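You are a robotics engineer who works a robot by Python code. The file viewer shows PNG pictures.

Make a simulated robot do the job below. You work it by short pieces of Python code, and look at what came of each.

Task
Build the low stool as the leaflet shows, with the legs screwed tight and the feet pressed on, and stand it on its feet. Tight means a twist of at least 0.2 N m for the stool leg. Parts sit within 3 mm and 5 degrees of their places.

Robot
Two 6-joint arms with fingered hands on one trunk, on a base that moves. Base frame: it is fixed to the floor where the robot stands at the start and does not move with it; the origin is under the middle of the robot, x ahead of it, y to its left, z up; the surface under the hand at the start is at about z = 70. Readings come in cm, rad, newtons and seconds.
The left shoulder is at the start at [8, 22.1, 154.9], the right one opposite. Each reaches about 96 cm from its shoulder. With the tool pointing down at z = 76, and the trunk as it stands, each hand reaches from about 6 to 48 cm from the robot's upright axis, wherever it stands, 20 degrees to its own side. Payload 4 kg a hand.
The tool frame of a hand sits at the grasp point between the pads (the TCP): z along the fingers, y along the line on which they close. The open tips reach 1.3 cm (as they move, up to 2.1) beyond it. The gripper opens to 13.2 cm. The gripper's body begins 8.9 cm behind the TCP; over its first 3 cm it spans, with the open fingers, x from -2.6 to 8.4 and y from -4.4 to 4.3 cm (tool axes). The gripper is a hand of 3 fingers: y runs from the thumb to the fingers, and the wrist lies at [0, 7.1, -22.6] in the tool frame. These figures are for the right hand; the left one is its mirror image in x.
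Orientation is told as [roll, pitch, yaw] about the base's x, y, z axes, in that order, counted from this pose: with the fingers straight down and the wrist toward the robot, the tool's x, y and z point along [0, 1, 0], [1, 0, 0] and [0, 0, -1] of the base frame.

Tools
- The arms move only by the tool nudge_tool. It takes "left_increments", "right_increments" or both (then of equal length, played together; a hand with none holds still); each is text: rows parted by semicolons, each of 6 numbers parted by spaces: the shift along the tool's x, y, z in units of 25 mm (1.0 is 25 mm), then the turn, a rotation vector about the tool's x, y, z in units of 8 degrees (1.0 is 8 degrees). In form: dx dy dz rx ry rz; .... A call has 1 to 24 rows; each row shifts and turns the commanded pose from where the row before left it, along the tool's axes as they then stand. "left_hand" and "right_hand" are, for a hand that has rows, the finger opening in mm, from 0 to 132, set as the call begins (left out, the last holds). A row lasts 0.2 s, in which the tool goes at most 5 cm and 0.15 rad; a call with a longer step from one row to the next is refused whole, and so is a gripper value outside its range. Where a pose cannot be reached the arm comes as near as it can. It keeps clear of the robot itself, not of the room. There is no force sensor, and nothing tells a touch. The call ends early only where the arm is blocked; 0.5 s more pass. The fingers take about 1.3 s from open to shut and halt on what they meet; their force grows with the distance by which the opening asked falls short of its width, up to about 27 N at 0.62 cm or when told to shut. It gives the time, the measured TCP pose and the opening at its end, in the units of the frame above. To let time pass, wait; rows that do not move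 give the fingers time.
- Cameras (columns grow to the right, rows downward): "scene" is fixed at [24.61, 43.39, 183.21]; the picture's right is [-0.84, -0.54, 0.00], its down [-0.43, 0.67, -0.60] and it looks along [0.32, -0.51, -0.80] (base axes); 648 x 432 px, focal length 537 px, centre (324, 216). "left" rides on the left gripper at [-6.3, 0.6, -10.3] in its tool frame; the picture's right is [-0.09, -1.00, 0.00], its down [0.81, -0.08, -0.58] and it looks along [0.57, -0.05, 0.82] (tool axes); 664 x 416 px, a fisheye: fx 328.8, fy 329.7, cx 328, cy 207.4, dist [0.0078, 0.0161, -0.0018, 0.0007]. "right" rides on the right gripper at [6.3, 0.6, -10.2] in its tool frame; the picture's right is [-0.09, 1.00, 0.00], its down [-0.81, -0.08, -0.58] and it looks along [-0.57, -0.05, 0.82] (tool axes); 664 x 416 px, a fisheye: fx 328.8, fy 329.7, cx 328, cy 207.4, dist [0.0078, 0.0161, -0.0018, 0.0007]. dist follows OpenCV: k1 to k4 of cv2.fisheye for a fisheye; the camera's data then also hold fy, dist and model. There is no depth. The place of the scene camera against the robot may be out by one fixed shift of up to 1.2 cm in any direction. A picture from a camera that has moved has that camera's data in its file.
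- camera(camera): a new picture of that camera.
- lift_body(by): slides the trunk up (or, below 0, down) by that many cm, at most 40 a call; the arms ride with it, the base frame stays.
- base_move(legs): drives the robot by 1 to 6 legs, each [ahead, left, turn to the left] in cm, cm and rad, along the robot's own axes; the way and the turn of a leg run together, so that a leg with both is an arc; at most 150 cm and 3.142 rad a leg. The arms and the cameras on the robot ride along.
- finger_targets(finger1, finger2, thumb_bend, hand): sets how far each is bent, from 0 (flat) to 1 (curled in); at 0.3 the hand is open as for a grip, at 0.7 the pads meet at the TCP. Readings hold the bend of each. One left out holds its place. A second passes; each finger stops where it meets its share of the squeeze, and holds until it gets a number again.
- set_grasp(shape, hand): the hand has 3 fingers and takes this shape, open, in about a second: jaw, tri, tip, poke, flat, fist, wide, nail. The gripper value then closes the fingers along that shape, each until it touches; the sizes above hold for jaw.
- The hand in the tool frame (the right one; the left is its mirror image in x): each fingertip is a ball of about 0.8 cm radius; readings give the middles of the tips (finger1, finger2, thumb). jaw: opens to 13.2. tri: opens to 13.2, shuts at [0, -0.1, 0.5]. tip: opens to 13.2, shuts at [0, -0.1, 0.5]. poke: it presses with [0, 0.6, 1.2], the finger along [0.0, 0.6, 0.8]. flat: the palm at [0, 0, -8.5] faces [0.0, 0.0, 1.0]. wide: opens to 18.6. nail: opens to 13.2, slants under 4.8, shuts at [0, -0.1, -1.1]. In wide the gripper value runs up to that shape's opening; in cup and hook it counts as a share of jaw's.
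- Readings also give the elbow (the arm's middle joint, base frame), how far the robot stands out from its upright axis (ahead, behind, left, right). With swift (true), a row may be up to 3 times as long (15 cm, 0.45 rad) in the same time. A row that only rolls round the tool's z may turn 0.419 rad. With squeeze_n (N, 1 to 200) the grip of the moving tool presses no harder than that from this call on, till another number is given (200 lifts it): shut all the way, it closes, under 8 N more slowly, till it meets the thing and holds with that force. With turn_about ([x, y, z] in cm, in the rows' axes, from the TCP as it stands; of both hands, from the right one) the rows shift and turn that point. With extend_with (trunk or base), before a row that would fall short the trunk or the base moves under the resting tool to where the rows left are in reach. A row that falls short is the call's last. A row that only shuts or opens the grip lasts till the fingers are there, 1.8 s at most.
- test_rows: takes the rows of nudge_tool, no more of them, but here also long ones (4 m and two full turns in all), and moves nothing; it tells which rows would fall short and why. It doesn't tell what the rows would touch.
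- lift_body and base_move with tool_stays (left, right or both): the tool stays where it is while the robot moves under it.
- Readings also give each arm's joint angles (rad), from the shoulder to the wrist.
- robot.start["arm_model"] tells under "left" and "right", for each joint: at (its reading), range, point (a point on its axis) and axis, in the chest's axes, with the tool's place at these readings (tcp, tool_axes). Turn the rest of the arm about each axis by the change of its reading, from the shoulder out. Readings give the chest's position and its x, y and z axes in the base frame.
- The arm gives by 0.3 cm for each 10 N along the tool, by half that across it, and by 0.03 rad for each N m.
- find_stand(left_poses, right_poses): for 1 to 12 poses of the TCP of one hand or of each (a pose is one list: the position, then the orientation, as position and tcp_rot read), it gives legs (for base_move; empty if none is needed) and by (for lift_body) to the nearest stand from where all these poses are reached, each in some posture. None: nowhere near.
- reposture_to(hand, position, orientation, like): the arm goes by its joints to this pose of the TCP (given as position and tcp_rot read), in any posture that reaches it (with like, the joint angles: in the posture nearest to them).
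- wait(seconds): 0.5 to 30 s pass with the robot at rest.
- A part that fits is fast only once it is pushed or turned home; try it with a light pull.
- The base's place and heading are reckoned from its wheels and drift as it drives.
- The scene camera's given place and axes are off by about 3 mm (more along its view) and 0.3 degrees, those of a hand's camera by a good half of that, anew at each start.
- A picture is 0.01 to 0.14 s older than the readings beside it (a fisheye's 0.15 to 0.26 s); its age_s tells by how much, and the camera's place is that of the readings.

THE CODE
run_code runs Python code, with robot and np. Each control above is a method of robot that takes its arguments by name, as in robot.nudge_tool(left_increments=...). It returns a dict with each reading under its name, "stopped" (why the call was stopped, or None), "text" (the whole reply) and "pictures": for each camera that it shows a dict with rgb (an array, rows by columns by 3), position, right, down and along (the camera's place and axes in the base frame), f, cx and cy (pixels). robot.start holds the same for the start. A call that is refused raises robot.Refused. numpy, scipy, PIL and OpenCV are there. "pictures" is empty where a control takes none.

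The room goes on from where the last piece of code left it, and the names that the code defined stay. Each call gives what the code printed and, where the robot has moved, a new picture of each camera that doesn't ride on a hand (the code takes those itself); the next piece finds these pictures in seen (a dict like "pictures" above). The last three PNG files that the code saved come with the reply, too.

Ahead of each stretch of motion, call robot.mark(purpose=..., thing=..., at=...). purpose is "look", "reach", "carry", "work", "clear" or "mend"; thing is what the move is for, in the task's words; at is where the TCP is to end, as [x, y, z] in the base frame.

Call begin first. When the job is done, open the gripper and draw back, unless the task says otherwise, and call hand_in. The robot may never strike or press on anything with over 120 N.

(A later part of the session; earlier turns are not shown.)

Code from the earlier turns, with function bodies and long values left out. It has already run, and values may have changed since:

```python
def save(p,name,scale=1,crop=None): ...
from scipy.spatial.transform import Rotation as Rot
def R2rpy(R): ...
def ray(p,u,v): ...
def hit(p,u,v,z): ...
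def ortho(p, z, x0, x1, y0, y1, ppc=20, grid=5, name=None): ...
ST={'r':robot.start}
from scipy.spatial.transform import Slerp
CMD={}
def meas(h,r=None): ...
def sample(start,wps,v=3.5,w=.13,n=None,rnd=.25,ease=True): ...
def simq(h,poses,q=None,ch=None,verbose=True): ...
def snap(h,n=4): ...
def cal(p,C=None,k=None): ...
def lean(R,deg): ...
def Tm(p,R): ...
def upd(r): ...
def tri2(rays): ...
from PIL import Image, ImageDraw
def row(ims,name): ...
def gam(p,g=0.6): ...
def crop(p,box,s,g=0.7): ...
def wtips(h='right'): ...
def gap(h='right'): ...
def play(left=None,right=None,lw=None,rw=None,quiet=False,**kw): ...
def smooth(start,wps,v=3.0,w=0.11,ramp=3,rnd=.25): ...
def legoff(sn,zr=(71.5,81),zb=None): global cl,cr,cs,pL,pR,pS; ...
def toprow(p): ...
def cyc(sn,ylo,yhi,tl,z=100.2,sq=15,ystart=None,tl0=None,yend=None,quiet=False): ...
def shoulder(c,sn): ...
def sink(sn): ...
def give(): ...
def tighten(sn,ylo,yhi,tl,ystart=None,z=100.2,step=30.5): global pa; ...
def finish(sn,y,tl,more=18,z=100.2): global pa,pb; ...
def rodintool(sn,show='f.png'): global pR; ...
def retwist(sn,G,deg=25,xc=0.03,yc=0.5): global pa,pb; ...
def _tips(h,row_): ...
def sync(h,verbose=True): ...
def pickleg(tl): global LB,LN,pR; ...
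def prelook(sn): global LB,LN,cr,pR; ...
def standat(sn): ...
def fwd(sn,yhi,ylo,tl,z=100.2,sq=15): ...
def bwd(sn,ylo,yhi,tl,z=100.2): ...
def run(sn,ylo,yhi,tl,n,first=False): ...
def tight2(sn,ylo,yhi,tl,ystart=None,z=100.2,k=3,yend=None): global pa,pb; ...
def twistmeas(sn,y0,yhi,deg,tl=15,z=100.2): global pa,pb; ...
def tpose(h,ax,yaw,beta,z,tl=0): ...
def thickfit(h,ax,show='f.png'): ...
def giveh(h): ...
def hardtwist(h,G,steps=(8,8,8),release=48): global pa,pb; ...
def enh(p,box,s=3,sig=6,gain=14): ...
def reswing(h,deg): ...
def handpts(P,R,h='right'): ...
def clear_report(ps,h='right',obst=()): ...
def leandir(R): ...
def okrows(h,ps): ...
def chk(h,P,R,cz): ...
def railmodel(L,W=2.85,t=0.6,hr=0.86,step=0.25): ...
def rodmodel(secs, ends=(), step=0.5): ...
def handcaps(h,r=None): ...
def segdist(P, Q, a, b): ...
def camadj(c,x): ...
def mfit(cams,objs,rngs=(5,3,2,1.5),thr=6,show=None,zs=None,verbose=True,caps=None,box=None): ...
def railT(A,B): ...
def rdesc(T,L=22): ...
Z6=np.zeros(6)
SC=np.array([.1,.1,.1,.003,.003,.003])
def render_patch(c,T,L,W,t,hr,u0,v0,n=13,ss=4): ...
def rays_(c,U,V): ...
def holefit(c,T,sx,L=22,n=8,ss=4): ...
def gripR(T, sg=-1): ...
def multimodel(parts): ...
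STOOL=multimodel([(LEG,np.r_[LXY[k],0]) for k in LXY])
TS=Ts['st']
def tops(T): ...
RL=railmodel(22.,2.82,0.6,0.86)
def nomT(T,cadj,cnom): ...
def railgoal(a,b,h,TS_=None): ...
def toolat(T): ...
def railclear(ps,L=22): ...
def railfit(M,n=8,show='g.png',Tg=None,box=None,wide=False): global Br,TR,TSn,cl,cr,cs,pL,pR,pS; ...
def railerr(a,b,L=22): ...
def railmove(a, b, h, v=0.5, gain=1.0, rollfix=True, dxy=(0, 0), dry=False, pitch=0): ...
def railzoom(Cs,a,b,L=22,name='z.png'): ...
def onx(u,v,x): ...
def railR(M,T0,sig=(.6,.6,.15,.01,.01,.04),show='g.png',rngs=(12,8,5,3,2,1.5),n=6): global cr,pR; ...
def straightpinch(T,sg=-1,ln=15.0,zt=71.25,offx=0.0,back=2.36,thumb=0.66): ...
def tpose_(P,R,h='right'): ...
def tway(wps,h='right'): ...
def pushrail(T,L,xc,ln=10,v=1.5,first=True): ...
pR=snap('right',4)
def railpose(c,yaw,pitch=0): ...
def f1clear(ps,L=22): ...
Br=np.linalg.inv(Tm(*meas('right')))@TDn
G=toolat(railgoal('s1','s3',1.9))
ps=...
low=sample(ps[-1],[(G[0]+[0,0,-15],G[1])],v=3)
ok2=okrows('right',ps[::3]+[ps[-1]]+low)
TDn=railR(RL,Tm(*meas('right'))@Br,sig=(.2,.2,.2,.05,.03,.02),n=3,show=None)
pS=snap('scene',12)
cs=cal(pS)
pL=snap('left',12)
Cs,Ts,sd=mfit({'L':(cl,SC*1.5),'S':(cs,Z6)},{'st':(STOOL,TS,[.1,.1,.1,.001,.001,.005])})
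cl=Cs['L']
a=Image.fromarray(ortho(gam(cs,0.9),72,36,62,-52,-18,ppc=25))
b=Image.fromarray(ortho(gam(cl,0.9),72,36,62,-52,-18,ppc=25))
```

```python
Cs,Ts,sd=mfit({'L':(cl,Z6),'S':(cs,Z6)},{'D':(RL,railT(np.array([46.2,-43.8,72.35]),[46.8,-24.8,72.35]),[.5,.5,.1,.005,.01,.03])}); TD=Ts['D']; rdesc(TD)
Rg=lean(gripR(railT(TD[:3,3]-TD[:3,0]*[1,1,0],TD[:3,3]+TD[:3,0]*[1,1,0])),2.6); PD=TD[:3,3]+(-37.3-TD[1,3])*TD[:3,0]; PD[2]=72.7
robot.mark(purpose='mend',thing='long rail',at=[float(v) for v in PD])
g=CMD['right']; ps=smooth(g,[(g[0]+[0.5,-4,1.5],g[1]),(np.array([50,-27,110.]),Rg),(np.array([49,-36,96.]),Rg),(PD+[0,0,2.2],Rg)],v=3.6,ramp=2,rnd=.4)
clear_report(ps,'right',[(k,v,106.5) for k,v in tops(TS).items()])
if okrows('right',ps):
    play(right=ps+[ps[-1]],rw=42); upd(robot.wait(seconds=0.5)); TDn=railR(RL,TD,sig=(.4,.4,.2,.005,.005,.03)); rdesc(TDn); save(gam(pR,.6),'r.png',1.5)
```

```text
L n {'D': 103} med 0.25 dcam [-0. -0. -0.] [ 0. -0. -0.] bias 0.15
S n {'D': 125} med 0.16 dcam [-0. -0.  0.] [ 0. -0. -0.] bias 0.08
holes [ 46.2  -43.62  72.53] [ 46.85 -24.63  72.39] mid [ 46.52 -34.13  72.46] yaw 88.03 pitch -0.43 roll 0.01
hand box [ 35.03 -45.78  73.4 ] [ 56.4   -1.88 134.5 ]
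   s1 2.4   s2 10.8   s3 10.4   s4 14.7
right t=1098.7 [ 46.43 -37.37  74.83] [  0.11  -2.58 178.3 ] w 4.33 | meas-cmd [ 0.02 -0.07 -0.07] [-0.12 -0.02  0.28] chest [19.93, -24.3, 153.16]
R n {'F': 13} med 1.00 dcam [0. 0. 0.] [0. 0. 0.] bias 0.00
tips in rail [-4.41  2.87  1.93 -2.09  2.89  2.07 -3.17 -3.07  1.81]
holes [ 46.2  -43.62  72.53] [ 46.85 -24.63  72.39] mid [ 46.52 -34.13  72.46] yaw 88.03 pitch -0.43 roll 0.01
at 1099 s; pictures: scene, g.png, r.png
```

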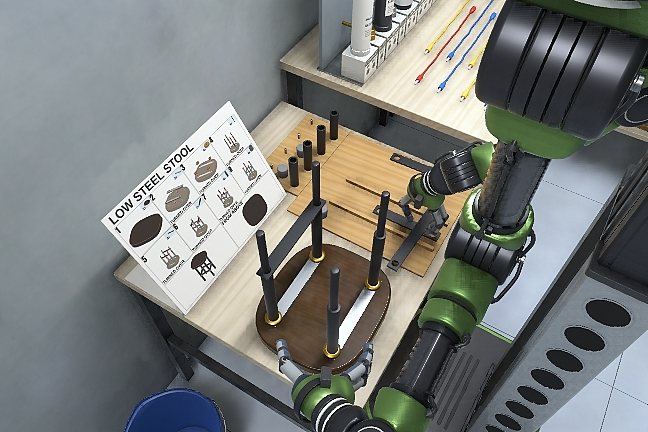

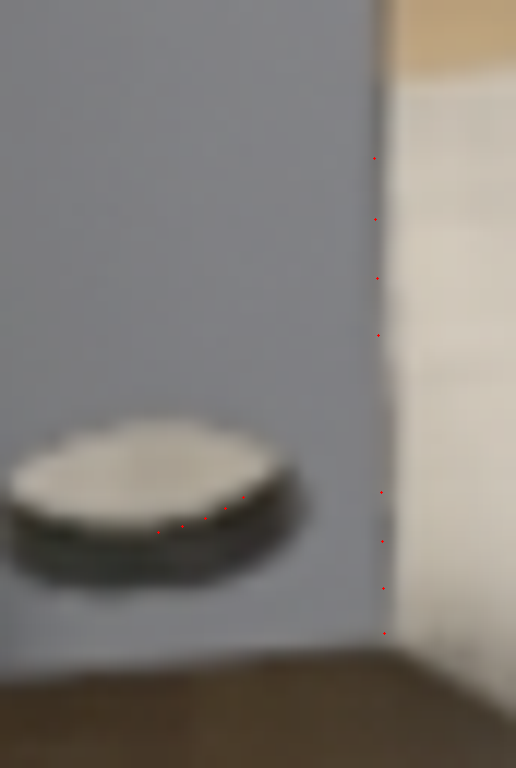

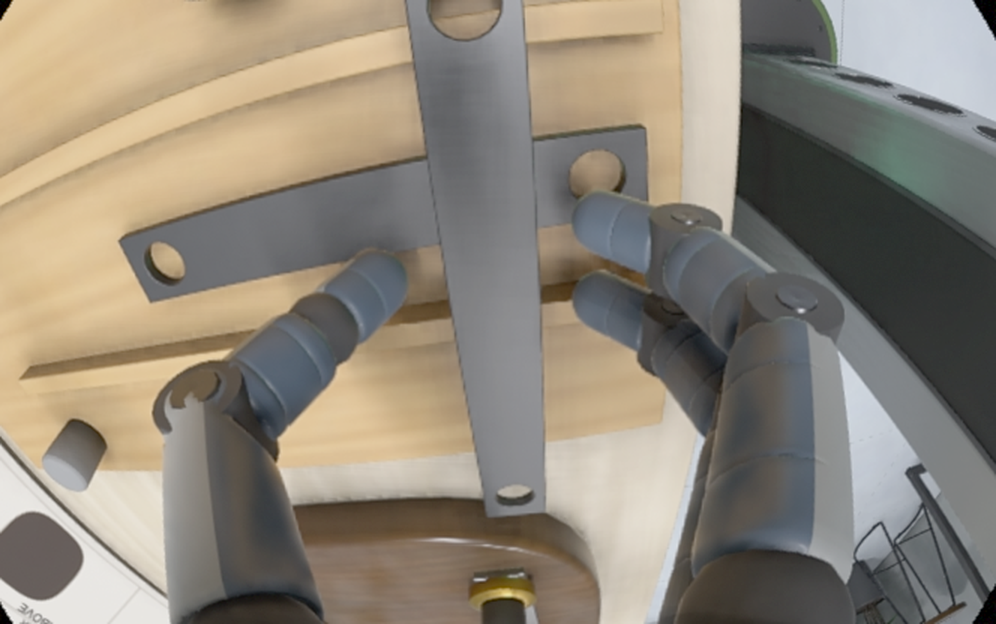

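```python
pS=snap('scene',8); cs=cal(pS); T0=TD.copy(); T0[:3,3]+=[-0.05,-0.15,0]
TDn=railR(RL,T0,sig=(.4,.4,.2,.005,.005,.03),rngs=(8,5,3,2,1.5)); rdesc(TDn)
print(ST['r']['right_fingertips'])
```

```text
R n {'F': 90} med 0.20 dcam [ 0.  0. -0.] [ 0. -0. -0.] bias -0.35
tips in rail [-4.01  2.75  2.01 -1.69  2.78  2.12 -2.76 -3.18  1.87]
holes [ 46.06 -43.99  72.38] [ 46.74 -25.    72.49] mid [ 46.4  -34.5   72.44] yaw 87.94 pitch 0.34 roll 0.02
[[1.15, 2.88, 0.54], [-1.17, 2.9, 0.42], [-0.07, -3.06, 0.4]]
at 1099 s; pictures: g.png
```

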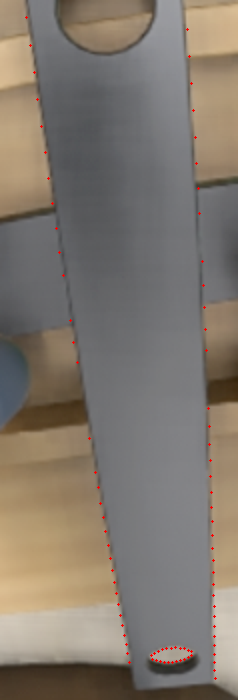

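```python
def tipsrel(T): return (np.linalg.inv(T)@np.c_[wtips(),np.ones(3)].T).T[:,:3]
def seat(M,T,zt=-0.17,offx=None,sq=22,tol=0.13,tries=2,close=True,v=0.7):
    for k in range(tries+1):
        rel=tipsrel(T); d=np.array([0 if offx is None else offx-(rel[0,0]+rel[1,0])/2,-(rel[:2,1].mean()+rel[2,1])/2,zt-(rel[:2,2].mean()+rel[2,2])/2])
        if abs(d[2])<tol and abs(d[1])<0.25 and abs(d[0])<0.3: break
        if k==tries: print('not seated',d); return T,False
        g=CMD['right']; ps=sample(g,[(g[0]+T[:3,:3]@d,g[1])],v=v); play(right=ps+[ps[-1]]*2)
        T=railR(M,T,sig=(.3,.3,.15,.005,.005,.02),rngs=(6,4,3,2,1.5),show='g.png')
    if close:
        g=CMD['right']; play(right=[g]*2,rw=0,squeeze_n=sq); upd(robot.wait(seconds=0.5)); print(ST['r']['right_fingertips'],gap())
        T=railR(M,T,sig=(.3,.3,.15,.03,.02,.03),rngs=(6,4,3,2,1.5),show='g.png')
    return T,True
TDn,okk=seat(RL,TDn,sq=24,tries=1,tol=0.17); rdesc(TDn); crop(pR,(170,0,480,360),3,0.55).save('z.png')
```

```text
right t=1101.0 [ 46.21 -37.2   72.96] [  0.06  -2.35 178.08] w 4.19 | meas-cmd [0.   0.08 0.2 ] [-0.07 -0.25  0.05] chest [19.91, -24.31, 153.17]
R n {'F': 80} med 0.17 dcam [-0. -0. -0.] [-0.  0.  0.] bias -0.41
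tips in rail [-4.04  3.07  0.1  -1.72  3.09  0.21 -2.81 -2.86 -0.01]
not seated [ 0.   -0.11 -0.24]
holes [ 46.15 -43.82  72.41] [ 46.83 -24.83  72.51] mid [ 46.49 -34.32  72.46] yaw 87.94 pitch 0.28 roll 0.01
at 1101 s; pictures: scene, g.png, z.png
```

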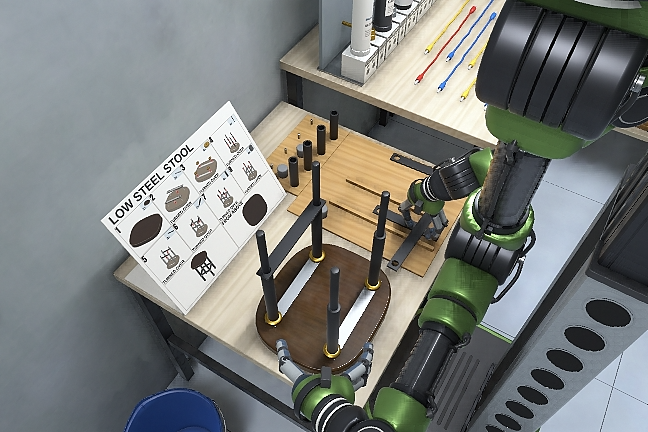

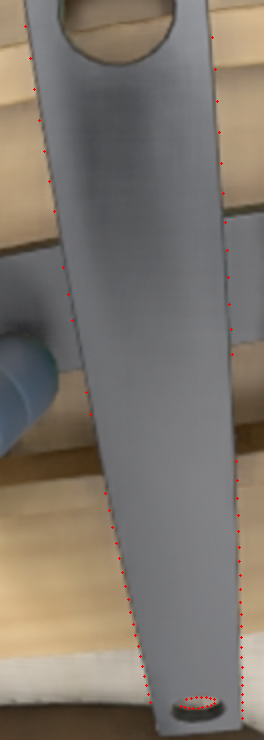

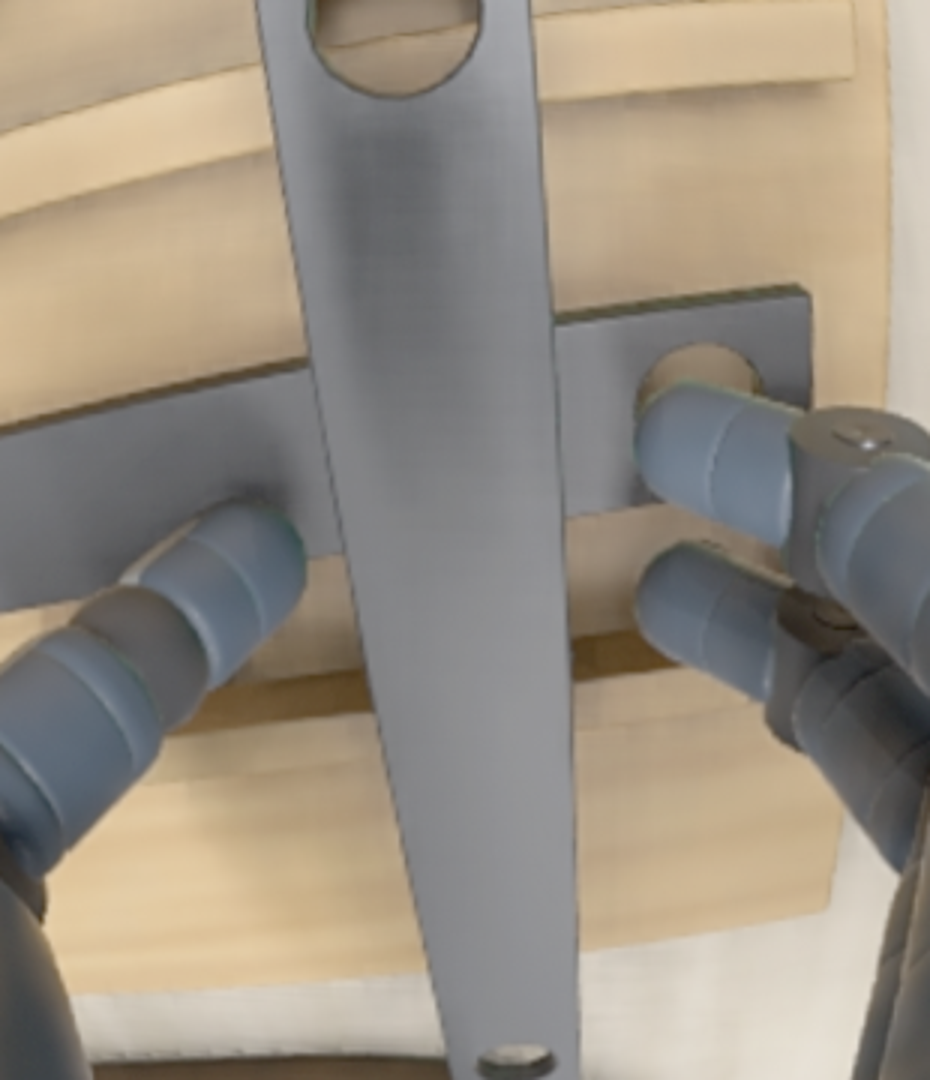

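```python
g=CMD['right']; tp=np.array([0,-2.5,0.35]); R1=lean(g[1],-2.8); G=(g[0]+g[1]@tp-R1@tp+[0.08,0,-0.03],R1)
play(right=[G]*2); play(right=[G]*2,rw=0,squeeze_n=24); upd(robot.wait(seconds=0.5)); print(ST['r']['right_fingertips'],gap())
TDn=railR(RL,TDn,sig=(.3,.3,.15,.03,.02,.03),rngs=(6,4,3,2,1.5),show=None); rdesc(TDn); Br=np.linalg.inv(Tm(*meas('right')))@TDn
W=[toolat(railpose((46.8,-33.9,73.7),88,6.5))]
ps=sample(CMD['right'],W,v=0.6,w=.04); play(right=ps+[ps[-1]]); print(ST['r']['right_fingertips'],gap())
T0=Tm(*meas('right'))@Br; T0[:3,:3]=T0[:3,:3]@Rot.from_euler('y',4.5,degrees=True).as_matrix()
T1=railR(RL,T0,sig=(.2,.2,.2,.05,.1,.02),n=3,rngs=(8,5,3,2,1.5)); rdesc(T1); crop(pR,(170,0,480,380),3,0.55).save('z.png')
```

```text
right t=1102.2 [ 46.3  -37.35  72.84] [ -0.17   0.29 178.19] w 4.07 | meas-cmd [ 0.03 -0.07  0.23] [ 0.17 -0.09  0.16] chest [19.88, -24.29, 153.16]
right t=1103.7 [ 46.26 -37.41  72.72] [ -0.11   0.06 178.13] w 2.75 | meas-cmd [-0.01 -0.13  0.11] [0.12 0.14 0.1 ] chest [19.92, -24.31, 153.16]
[[1.14, 2.27, 0.4], [-1.22, 1.97, 0.47], [0.02, -1.83, 0.28]] 3.95303996944124
R n {'F': 62} med 0.24 dcam [-0.  0. -0.] [-0. -0. -0.] bias -0.16
tips in rail [-4.29  1.83 -0.19 -1.92  1.68 -0.23 -2.92 -2.17  0.27]
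holes [ 45.29 -43.83  72.37] [ 47.1  -24.92  72.31] mid [ 46.2  -34.37  72.34] yaw 84.54 pitch -0.17 roll 4.68
right t=1106.1 [ 47.1  -36.9   73.64] [  -6.3     5.04 -178.99] w 2.69 | meas-cmd [ 0.09  0.05 -0.12] [-0.21  0.07 -0.06] chest [19.94, -24.31, 153.16]
[[1.14, 2.27, 0.4], [-1.22, 1.97, 0.47], [0.02, -1.83, 0.28]] 3.95303996944124
R n {'F': 11} med 0.17 dcam [0. 0. 0.] [-0.  0. -0.] bias 0.03
tips in rail [-3.94  1.97 -0.78 -1.57  1.82 -0.64 -2.6  -2.   -0.03]
holes [ 46.7  -43.67  73.41] [ 47.4  -24.7   74.06] mid [ 47.05 -34.19  73.74] yaw 87.89 pitch 1.94 roll 2.77
at 1106 s; pictures: scene, g.png, z.png
```

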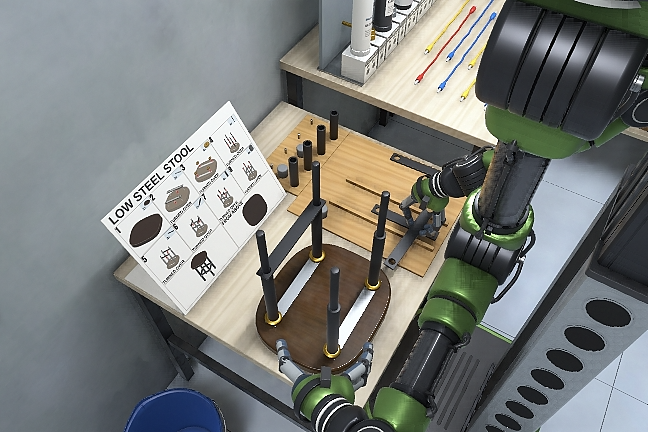

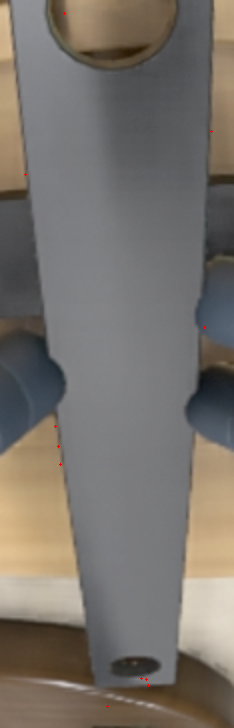

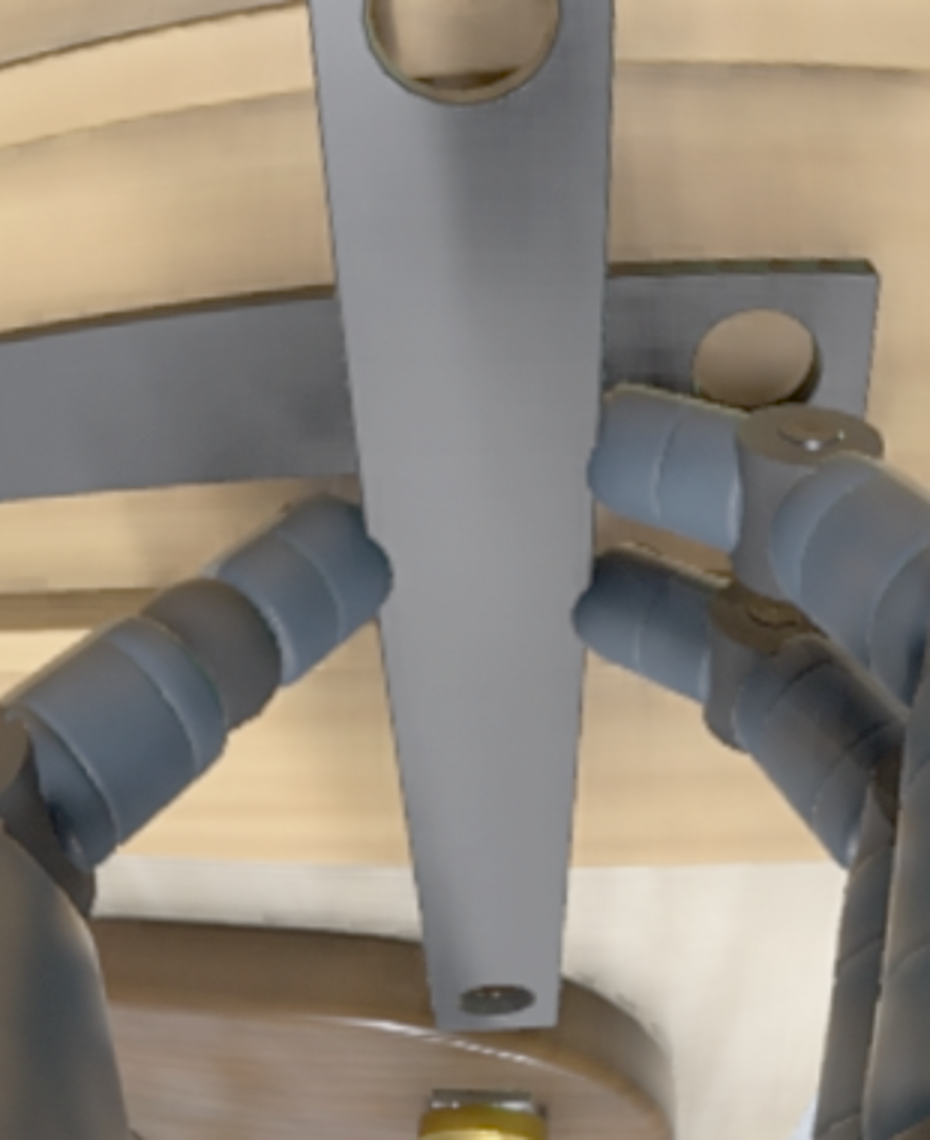

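```python
pS=snap('scene',8); cs=cal(pS); pL=snap('left',8); cl2=dict(cl); cl2['rgb']=pL['rgb']; cr=cal(pR)
Tt=Tm(*meas('right'))
a=hit(cr,170+497/3,1000/3,73.6); b=hit(cr,170+463/3,5/3,73.6); print(a,b)
T0=railT(b,b+(a-b)/np.linalg.norm(a-b)*19)
Cs,Ts,sd=mfit({'L':(cl2,SC*.5),'S':(cs,Z6)},{'D':(RL,T0,[.5,.5,.5,.03,.05,.05])},rngs=(4,3,2.5,2,1.5)); rdesc(Ts['D'])
Cs,Ts,sd=mfit({'R':(cr,SC),'L':(cl2,SC*.5),'S':(cs,Z6)},{'D':(RL,Ts['D'],[.5,.5,.5,.03,.05,.05])},rngs=(6,4,3,2,1.5),show='g.png'); rdesc(Ts['D']); TDn=Ts['D']; print(tipsrel(TDn))
```

```text
[ 47.48 -24.82  73.6 ] [ 46.67 -43.39  73.6 ]
L n {'D': 70} med 0.23 dcam [ 0.03 -0.    0.01] [-0.01  0.12  0.03] bias -0.33
S n {'D': 77} med 0.44 dcam [0. 0. 0.] [-0.  0. -0.] bias -0.25
holes [ 46.91 -42.17  74.22] [ 46.83 -23.17  74.67] mid [ 46.87 -32.67  74.45] yaw 90.24 pitch 1.36 roll -4.92
R n {'D': 37} med 0.34 dcam [-0.05  0.27 -0.03] [ 0.13  0.14 -2.23] bias 0.13
L n {'D': 73} med 0.32 dcam [ 0.05 -0.02  0.01] [0.2  0.05 0.48] bias -0.15
S n {'D': 73} med 0.41 dcam [ 0. -0. -0.] [-0.  0. -0.] bias -0.26
holes [ 46.98 -42.25  73.64] [ 46.92 -23.27  74.49] mid [ 46.95 -32.76  74.06] yaw 90.20 pitch 2.58 roll -5.95
[[-5.31  2.15 -0.69]
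 [-2.94  1.89 -0.6 ]
 [-4.12 -1.93 -0.56]]
at 1106 s; pictures: g.png
```

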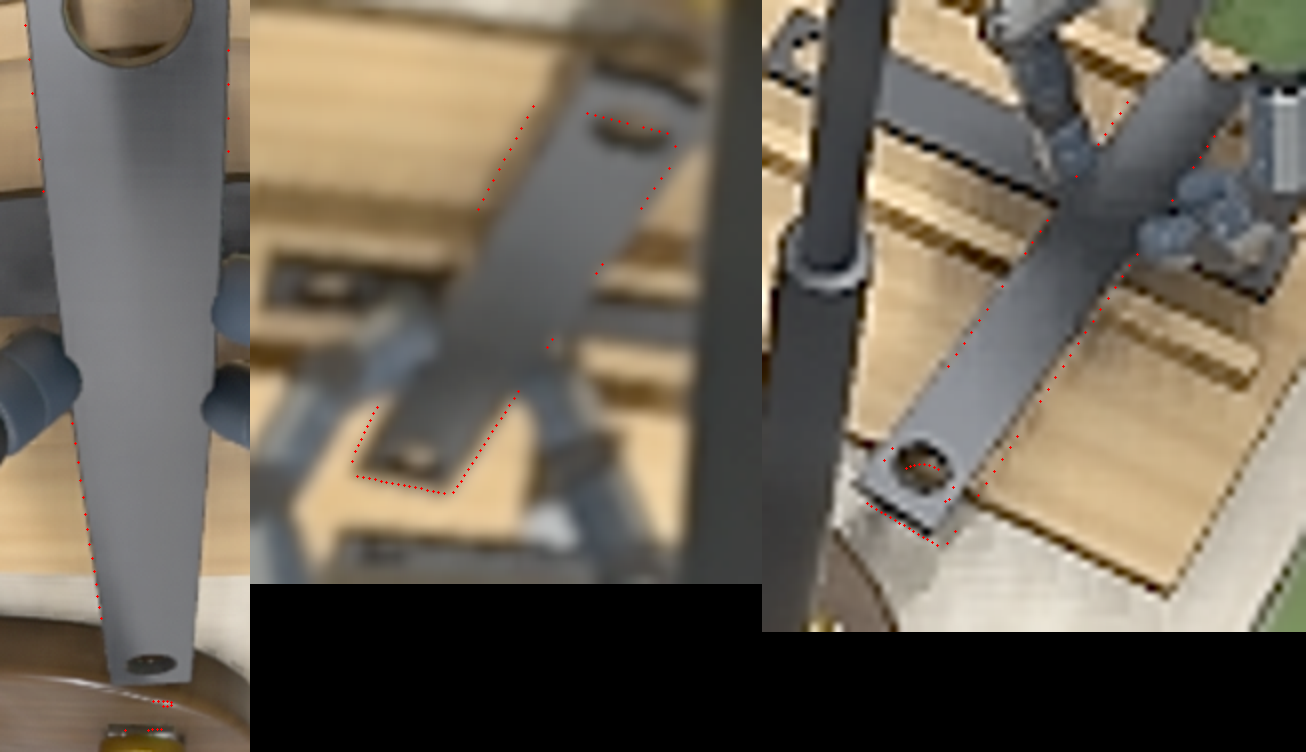

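```python
TDn=railT(np.array([46.67,-43.39,73.3]),[47.49,-24.41,73.05]); TDn[:3,:3]=TDn[:3,:3]@Rot.from_euler('x',-5,degrees=True).as_matrix(); Br=np.linalg.inv(Tm(*meas('right')))@TDn; print(tipsrel(TDn))
W=[toolat(railpose((48,-33.55,73.6),88,1.0)),toolat(railpose((56.6,-33.5,73.6),88,1.5)),toolat(railpose((64,-36.9,73.5),91,2.0)),toolat(railpose((64,-36.9,72.45),91,1.5))]
ps=smooth(CMD['right'],W,v=1.7,w=.05,ramp=2,rnd=.15); print(len(ps),f1clear(ps))
if okrows('right',ps):
    play(right=ps+[ps[-1]]); print(ST['r']['right_fingertips'],gap(),wtips())
    pR=snap('right',3); save(gam(pR,.6),'r.png',1.5)
```

```text
[[-4.21  2.02 -0.14]
 [-1.85  1.86  0.1 ]
 [-2.88 -2.01  0.13]]
15 0.81192336960627
right hand would fall short: row 12, 13 (row 12: joint 6 at its end (1 is at the shoulder); short by 1.7 cm and 0.017 rad; another posture of the arm reaches the last pose; with extend_with the robot looks for a place from which the rows are in reach)
at 1106 s; pictures: scene
```

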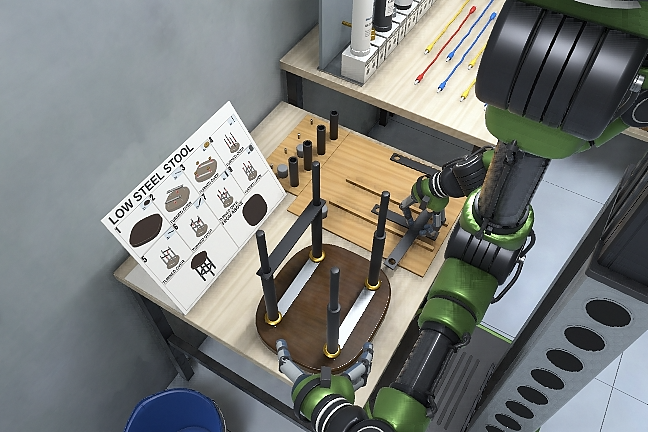

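```python
W=[toolat(railpose((48,-33.55,73.6),88,1.0)),toolat(railpose((56.6,-33.5,73.6),86,1.5)),toolat(railpose((64,-37.3,73.5),82,2.0)),toolat(railpose((64,-37.3,72.45),82,1.5))]
ps=smooth(CMD['right'],W,v=1.7,w=.05,ramp=2,rnd=.15); print(len(ps),f1clear(ps)); simq('right',ps)
if okrows('right',ps):
    play(right=ps+[ps[-1]]); print(ST['r']['right_fingertips'],gap(),wtips())
    pR=snap('right',3); save(gam(pR,.6),'r.png',1.5)
```

```text
15 0.7714623505672817
right 15 rows; err 0.00 margin (0.097, 'row', 13, 'joint', 5) max dq 0.24 q [-0.11 -0.06  1.1  -0.01 -0.33 -2.89]
right t=1109.4 [ 63.84 -40.4   72.78] [ -8.82   0.17 175.5 ] w 2.68 | meas-cmd [ 0.07 -0.09 -0.  ] [-0.03  0.02  0.1 ] chest [20.07, -24.34, 153.03]
[[1.18, 2.1, 0.4], [-1.22, 1.81, 0.54], [0.04, -1.91, 0.38]] 3.8660477234509147 [[ 61.66 -41.34  72.2 ]
 [ 62.14 -38.97  72.43]
 [ 65.75 -40.53  72.4 ]]
at 1109 s; pictures: scene, r.png
```

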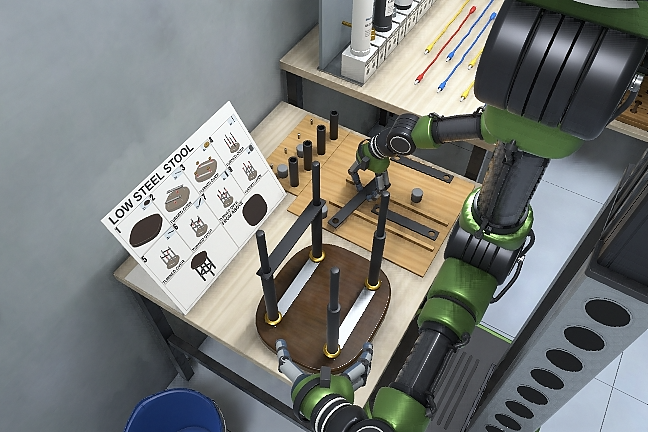

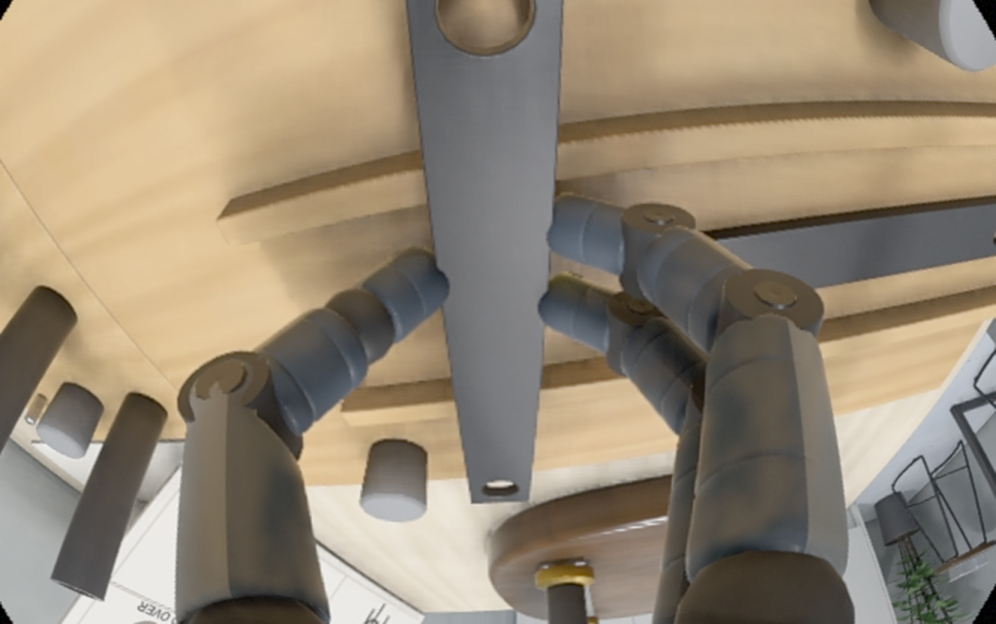

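```python
robot.mark(purpose='reach',thing='long rail',at=[64.0,-37.2,72.6])
g=CMD['right']; T0=railpose((64.05,-37.45,72.42),82); Rg=Rot.from_rotvec(np.radians(-1.5)*-T0[:3,1]).as_matrix()@lean(gripR(T0),2.0); print(np.degrees(R2rpy(Rg)))
ps=[g,g]+sample(g,[(g[0]+[0,0.9,0.3],Slerp([0,1],Rot.from_matrix([g[1],Rg]))(.4).as_matrix()),(np.array([64.1,-37.25,72.7]),Rg)],v=1.0,w=.05)
if okrows('right',ps):
    play(right=ps+[ps[-1]],rw=41); upd(robot.wait(seconds=0.5))
    TDn=railR(RL,T0,sig=(.4,.4,.15,.005,.005,.05)); rdesc(TDn); print(wtips()); crop(pR,(170,0,480,380),3,0.55).save('z.png')
```

```text
[  1.5   -2.   171.95]
right t=1112.3 [ 64.19 -37.26  72.73] [  1.38  -2.18 171.77] w 4.07 | meas-cmd [ 0.09 -0.01  0.03] [ 0.15  0.16 -0.18] chest [20.08, -24.29, 153.03]
R n {'F': 93} med 0.19 dcam [0. 0. 0.] [ 0. -0. -0.] bias -0.48
tips in rail [-0.96  3.03  0.07  1.44  2.98 -0.11  0.13 -2.82 -0.15]
holes [ 63.04 -46.89  72.32] [ 65.57 -28.06  72.43] mid [ 64.3  -37.47  72.38] yaw 82.34 pitch 0.33 roll 0.01
[[ 61.17 -38.02  72.44]
 [ 61.54 -35.65  72.27]
 [ 67.12 -37.72  72.23]]
at 1113 s; pictures: scene, g.png, z.png
```

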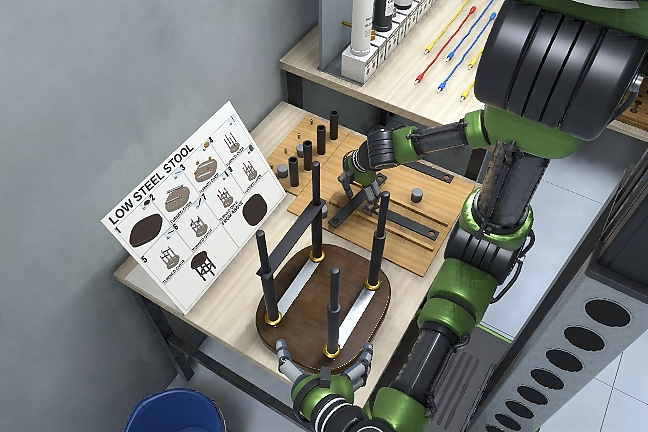

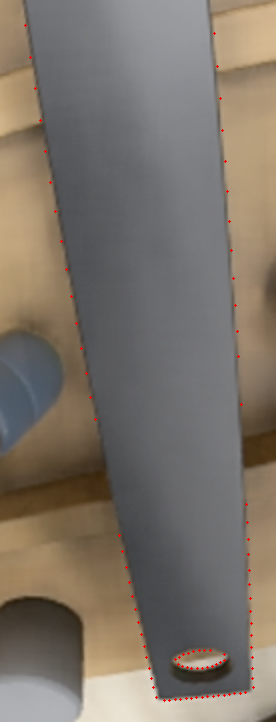

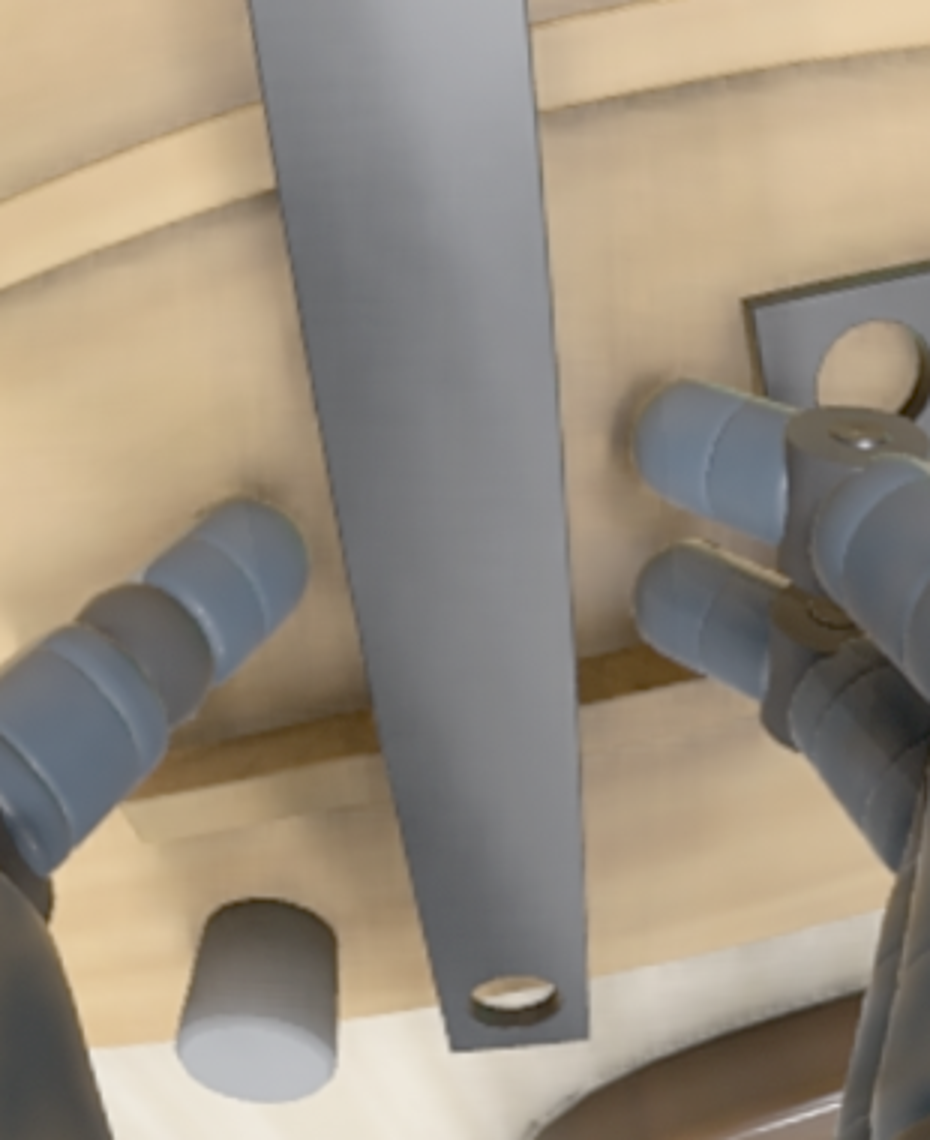

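```python
TDn,okk=seat(RL,TDn,zt=-0.22,sq=20,tries=2,tol=0.1); rdesc(TDn); crop(pR,(170,0,480,380),3,0.55).save('z.png')
```

```text
right t=1113.7 [ 64.19 -37.32  72.56] [  1.38  -2.29 171.89] w 4.07 | meas-cmd [-0.   -0.06 -0.  ] [ 0.17  0.27 -0.06] chest [20.06, -24.31, 153.03]
R n {'F': 95} med 0.17 dcam [ 0.  0. -0.] [ 0. -0. -0.] bias -0.47
tips in rail [-1.11  2.99  0.01  1.29  2.93 -0.18 -0.02 -2.87 -0.19]
right t=1115.9 [ 64.16 -37.27  72.58] [  1.38  -2.29 171.89] w 2.47 | meas-cmd [-0.03 -0.01  0.02] [ 0.17  0.27 -0.06] chest [20.09, -24.32, 153.03]
[[1.17, 1.95, 0.52], [-1.18, 1.94, 0.52], [0.0, -2.02, 0.28]] 3.972256915155413
R n {'F': 83} med 0.20 dcam [-0. -0. -0.] [-0. -0.  0.] bias -0.36
tips in rail [-1.21  1.96 -0.07  1.13  1.94 -0.13 -0.07 -2.02 -0.06]
holes [ 62.85 -46.64  72.25] [ 65.41 -27.81  72.25] mid [ 64.13 -37.22  72.25] yaw 82.26 pitch 0.01 roll -0.65
at 1116 s; pictures: scene, g.png, z.png
```

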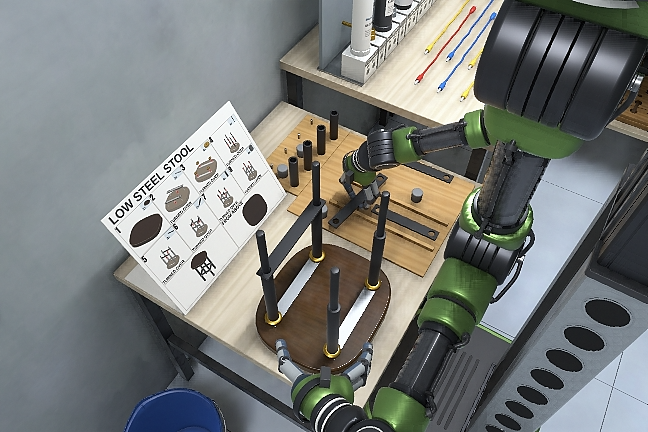

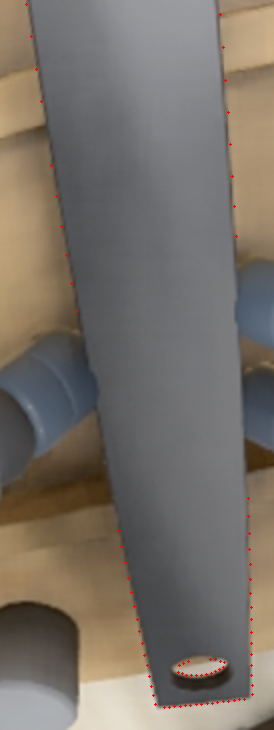

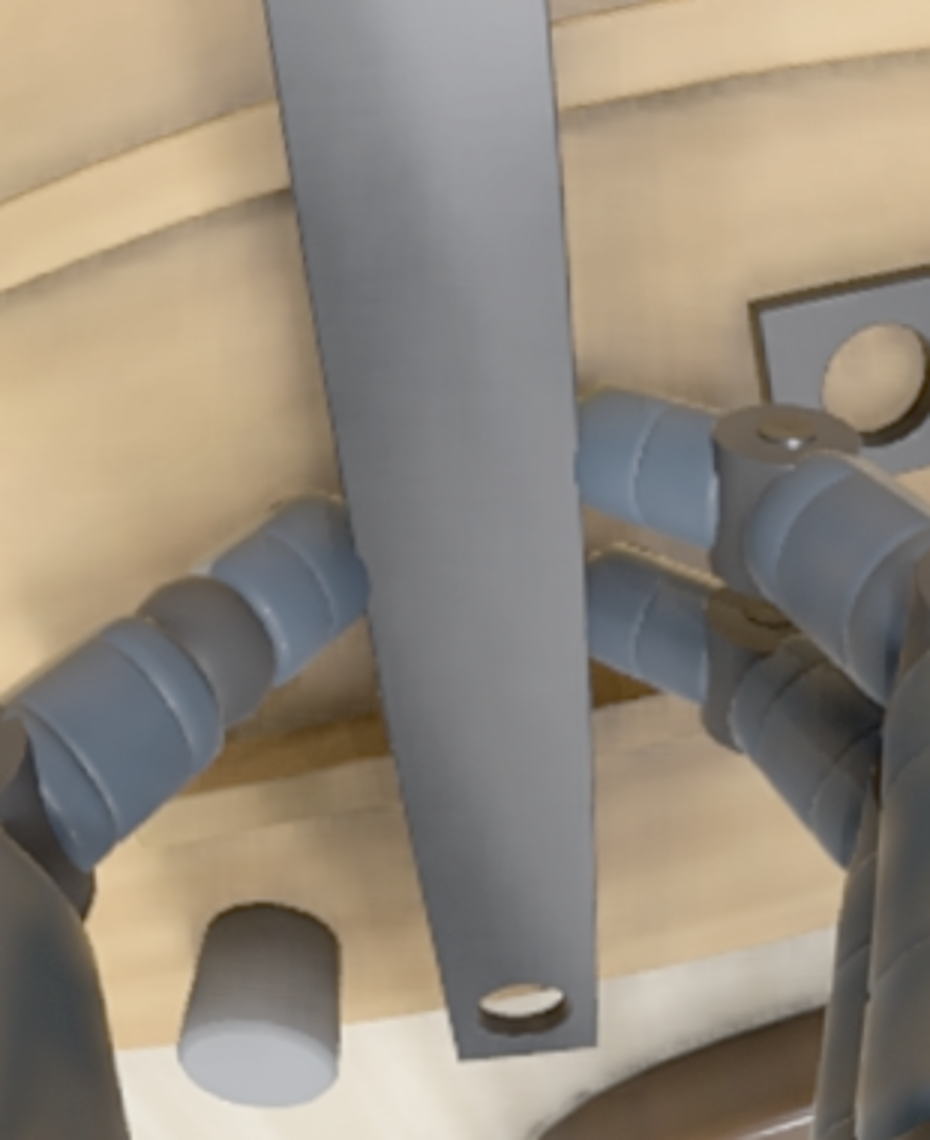

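```python
Br=np.linalg.inv(Tm(*meas('right')))@TDn; G=toolat(railgoal('s1','s3',1.9)); g=CMD['right']
ps=smooth(g,[(g[0]+[-1,0,6],g[1]),(np.array([55,-34,103.]),G[1]),(np.array([52,-26,112.]),G[1]),(G[0]+[0,-4,2],G[1]),G],v=2.9,w=.08,ramp=4,rnd=.4)
print(len(ps),'clear',railclear(ps[:-5]),railclear(ps)); ok=okrows('right',ps)
robot.mark(purpose='carry',thing='long rail',at=[48.0,-6.9,94.3])
def width_px(p,v=150):
    g=np.asarray(p['rgb'],float); pr=(g[v-4:v+5,:,0]-g[v-4:v+5,:,2]).mean(0); return pr
a=crop(pR,(230,100,420,260),4,0.55)
if ok:
    play(right=ps[:3]+[ps[2]]); print(ST['r']['right_fingertips'],gap())
    T1=railR(RL,Tm(*meas('right'))@Br,sig=(.1,.1,.15,.03,.02,.02),n=3,show=None,rngs=(5,3,2,1.5)); row([a,crop(pR,(230,100,420,260),4,0.55)],'z.png')
```

```text
27 clear 2.9106235534813902 1.7405279400520757
right t=1117.6 [ 63.76 -37.36  76.02] [  1.38  -2.18 171.89] w 2.47 | meas-cmd [ 0.12 -0.1   0.14] [ 0.15  0.16 -0.07] chest [20.09, -24.32, 153.03]
[[1.17, 1.95, 0.52], [-1.18, 1.94, 0.52], [0.0, -2.02, 0.28]] 3.972256915155413
R n {'F': 78} med 0.19 dcam [-0.  0.  0.] [-0. -0.  0.] bias -0.46
tips in rail [-1.12  1.86 -0.25  1.23  1.84 -0.32  0.03 -2.12 -0.36]
at 1118 s; pictures: scene, z.png
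```

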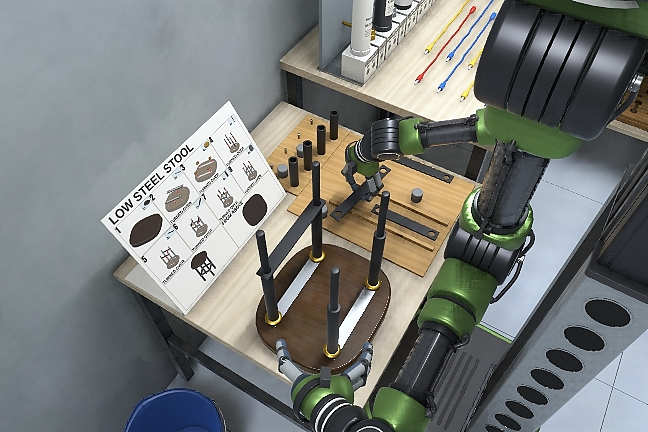

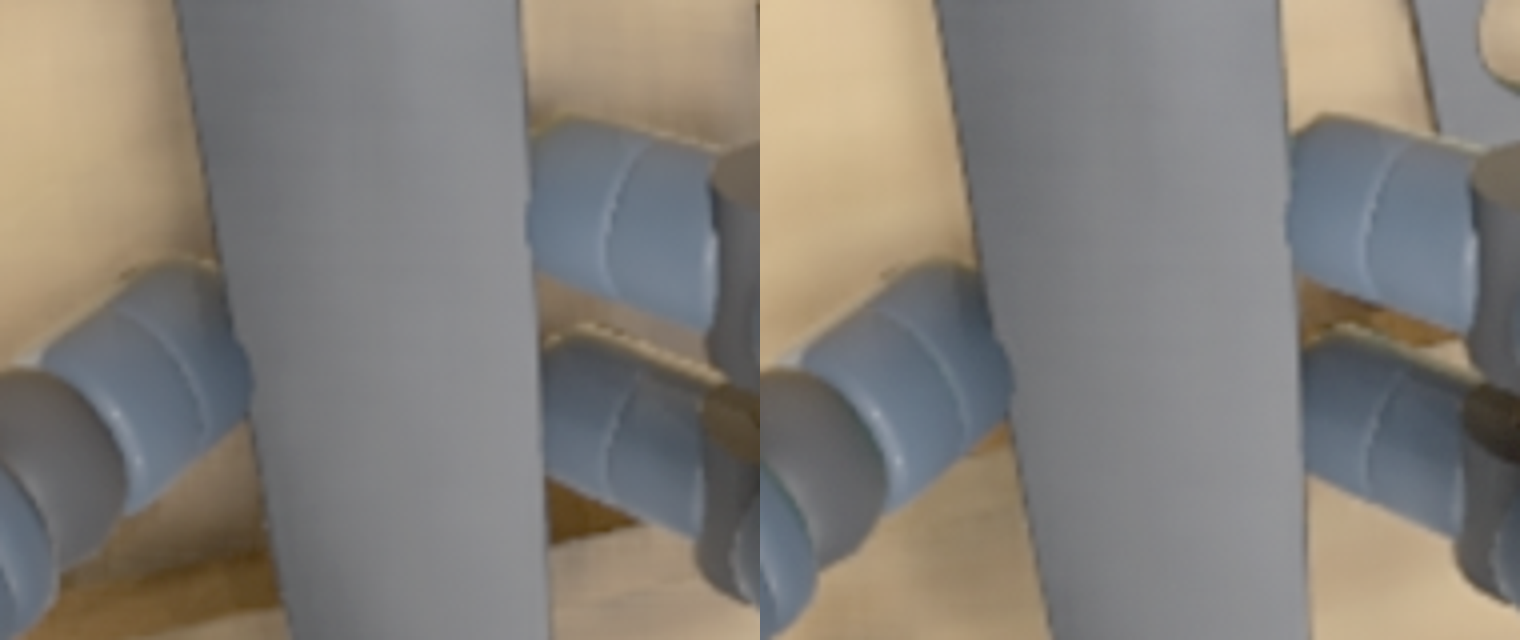

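```python
play(right=ps[3:]); upd(robot.wait(seconds=0.5)); print(ST['r']['right_fingertips'],gap())
Cs,sd=railfit(RL,wide=True,n=10); railerr('s1','s3'); railzoom(Cs,'s1','s3'); crop(pR,(230,100,420,260),4,0.55).save('r.png')
```

```text
right t=1123.7 [ 48.11  -7.05 108.98] [   1.43   -3.04 -178.08] w 2.41 | meas-cmd [ 0.03 -0.09  0.16] [0.02 0.1  0.01] chest [20.09, -24.28, 153.08]
[[1.17, 1.95, 0.52], [-1.18, 1.94, 0.52], [0.0, -2.02, 0.28]] 3.972256915155413
R n {'st': 88, 'F': 72} med 0.25 dcam [-0.06  0.16 -0.19] [ 0.08  0.11 -0.17] bias -0.15
L n {'st': 453, 'F': 91} med 0.16 dcam [ 0.    0.08 -0.21] [-0.07  0.06 -0.15] bias -0.22
S n {'st': 432, 'F': 62} med 0.20 dcam [0. 0. 0.] [-0.  0.  0.] bias -0.11
s1 [0.16 0.09 2.  ] s3 [0.16 0.09 2.03] roll -1.4 tips [-1.39  2.1  -0.24  0.96  2.08 -0.3  -0.24 -1.88 -0.34]
at 1124 s; pictures: scene, g.png, z.png, r.png
```

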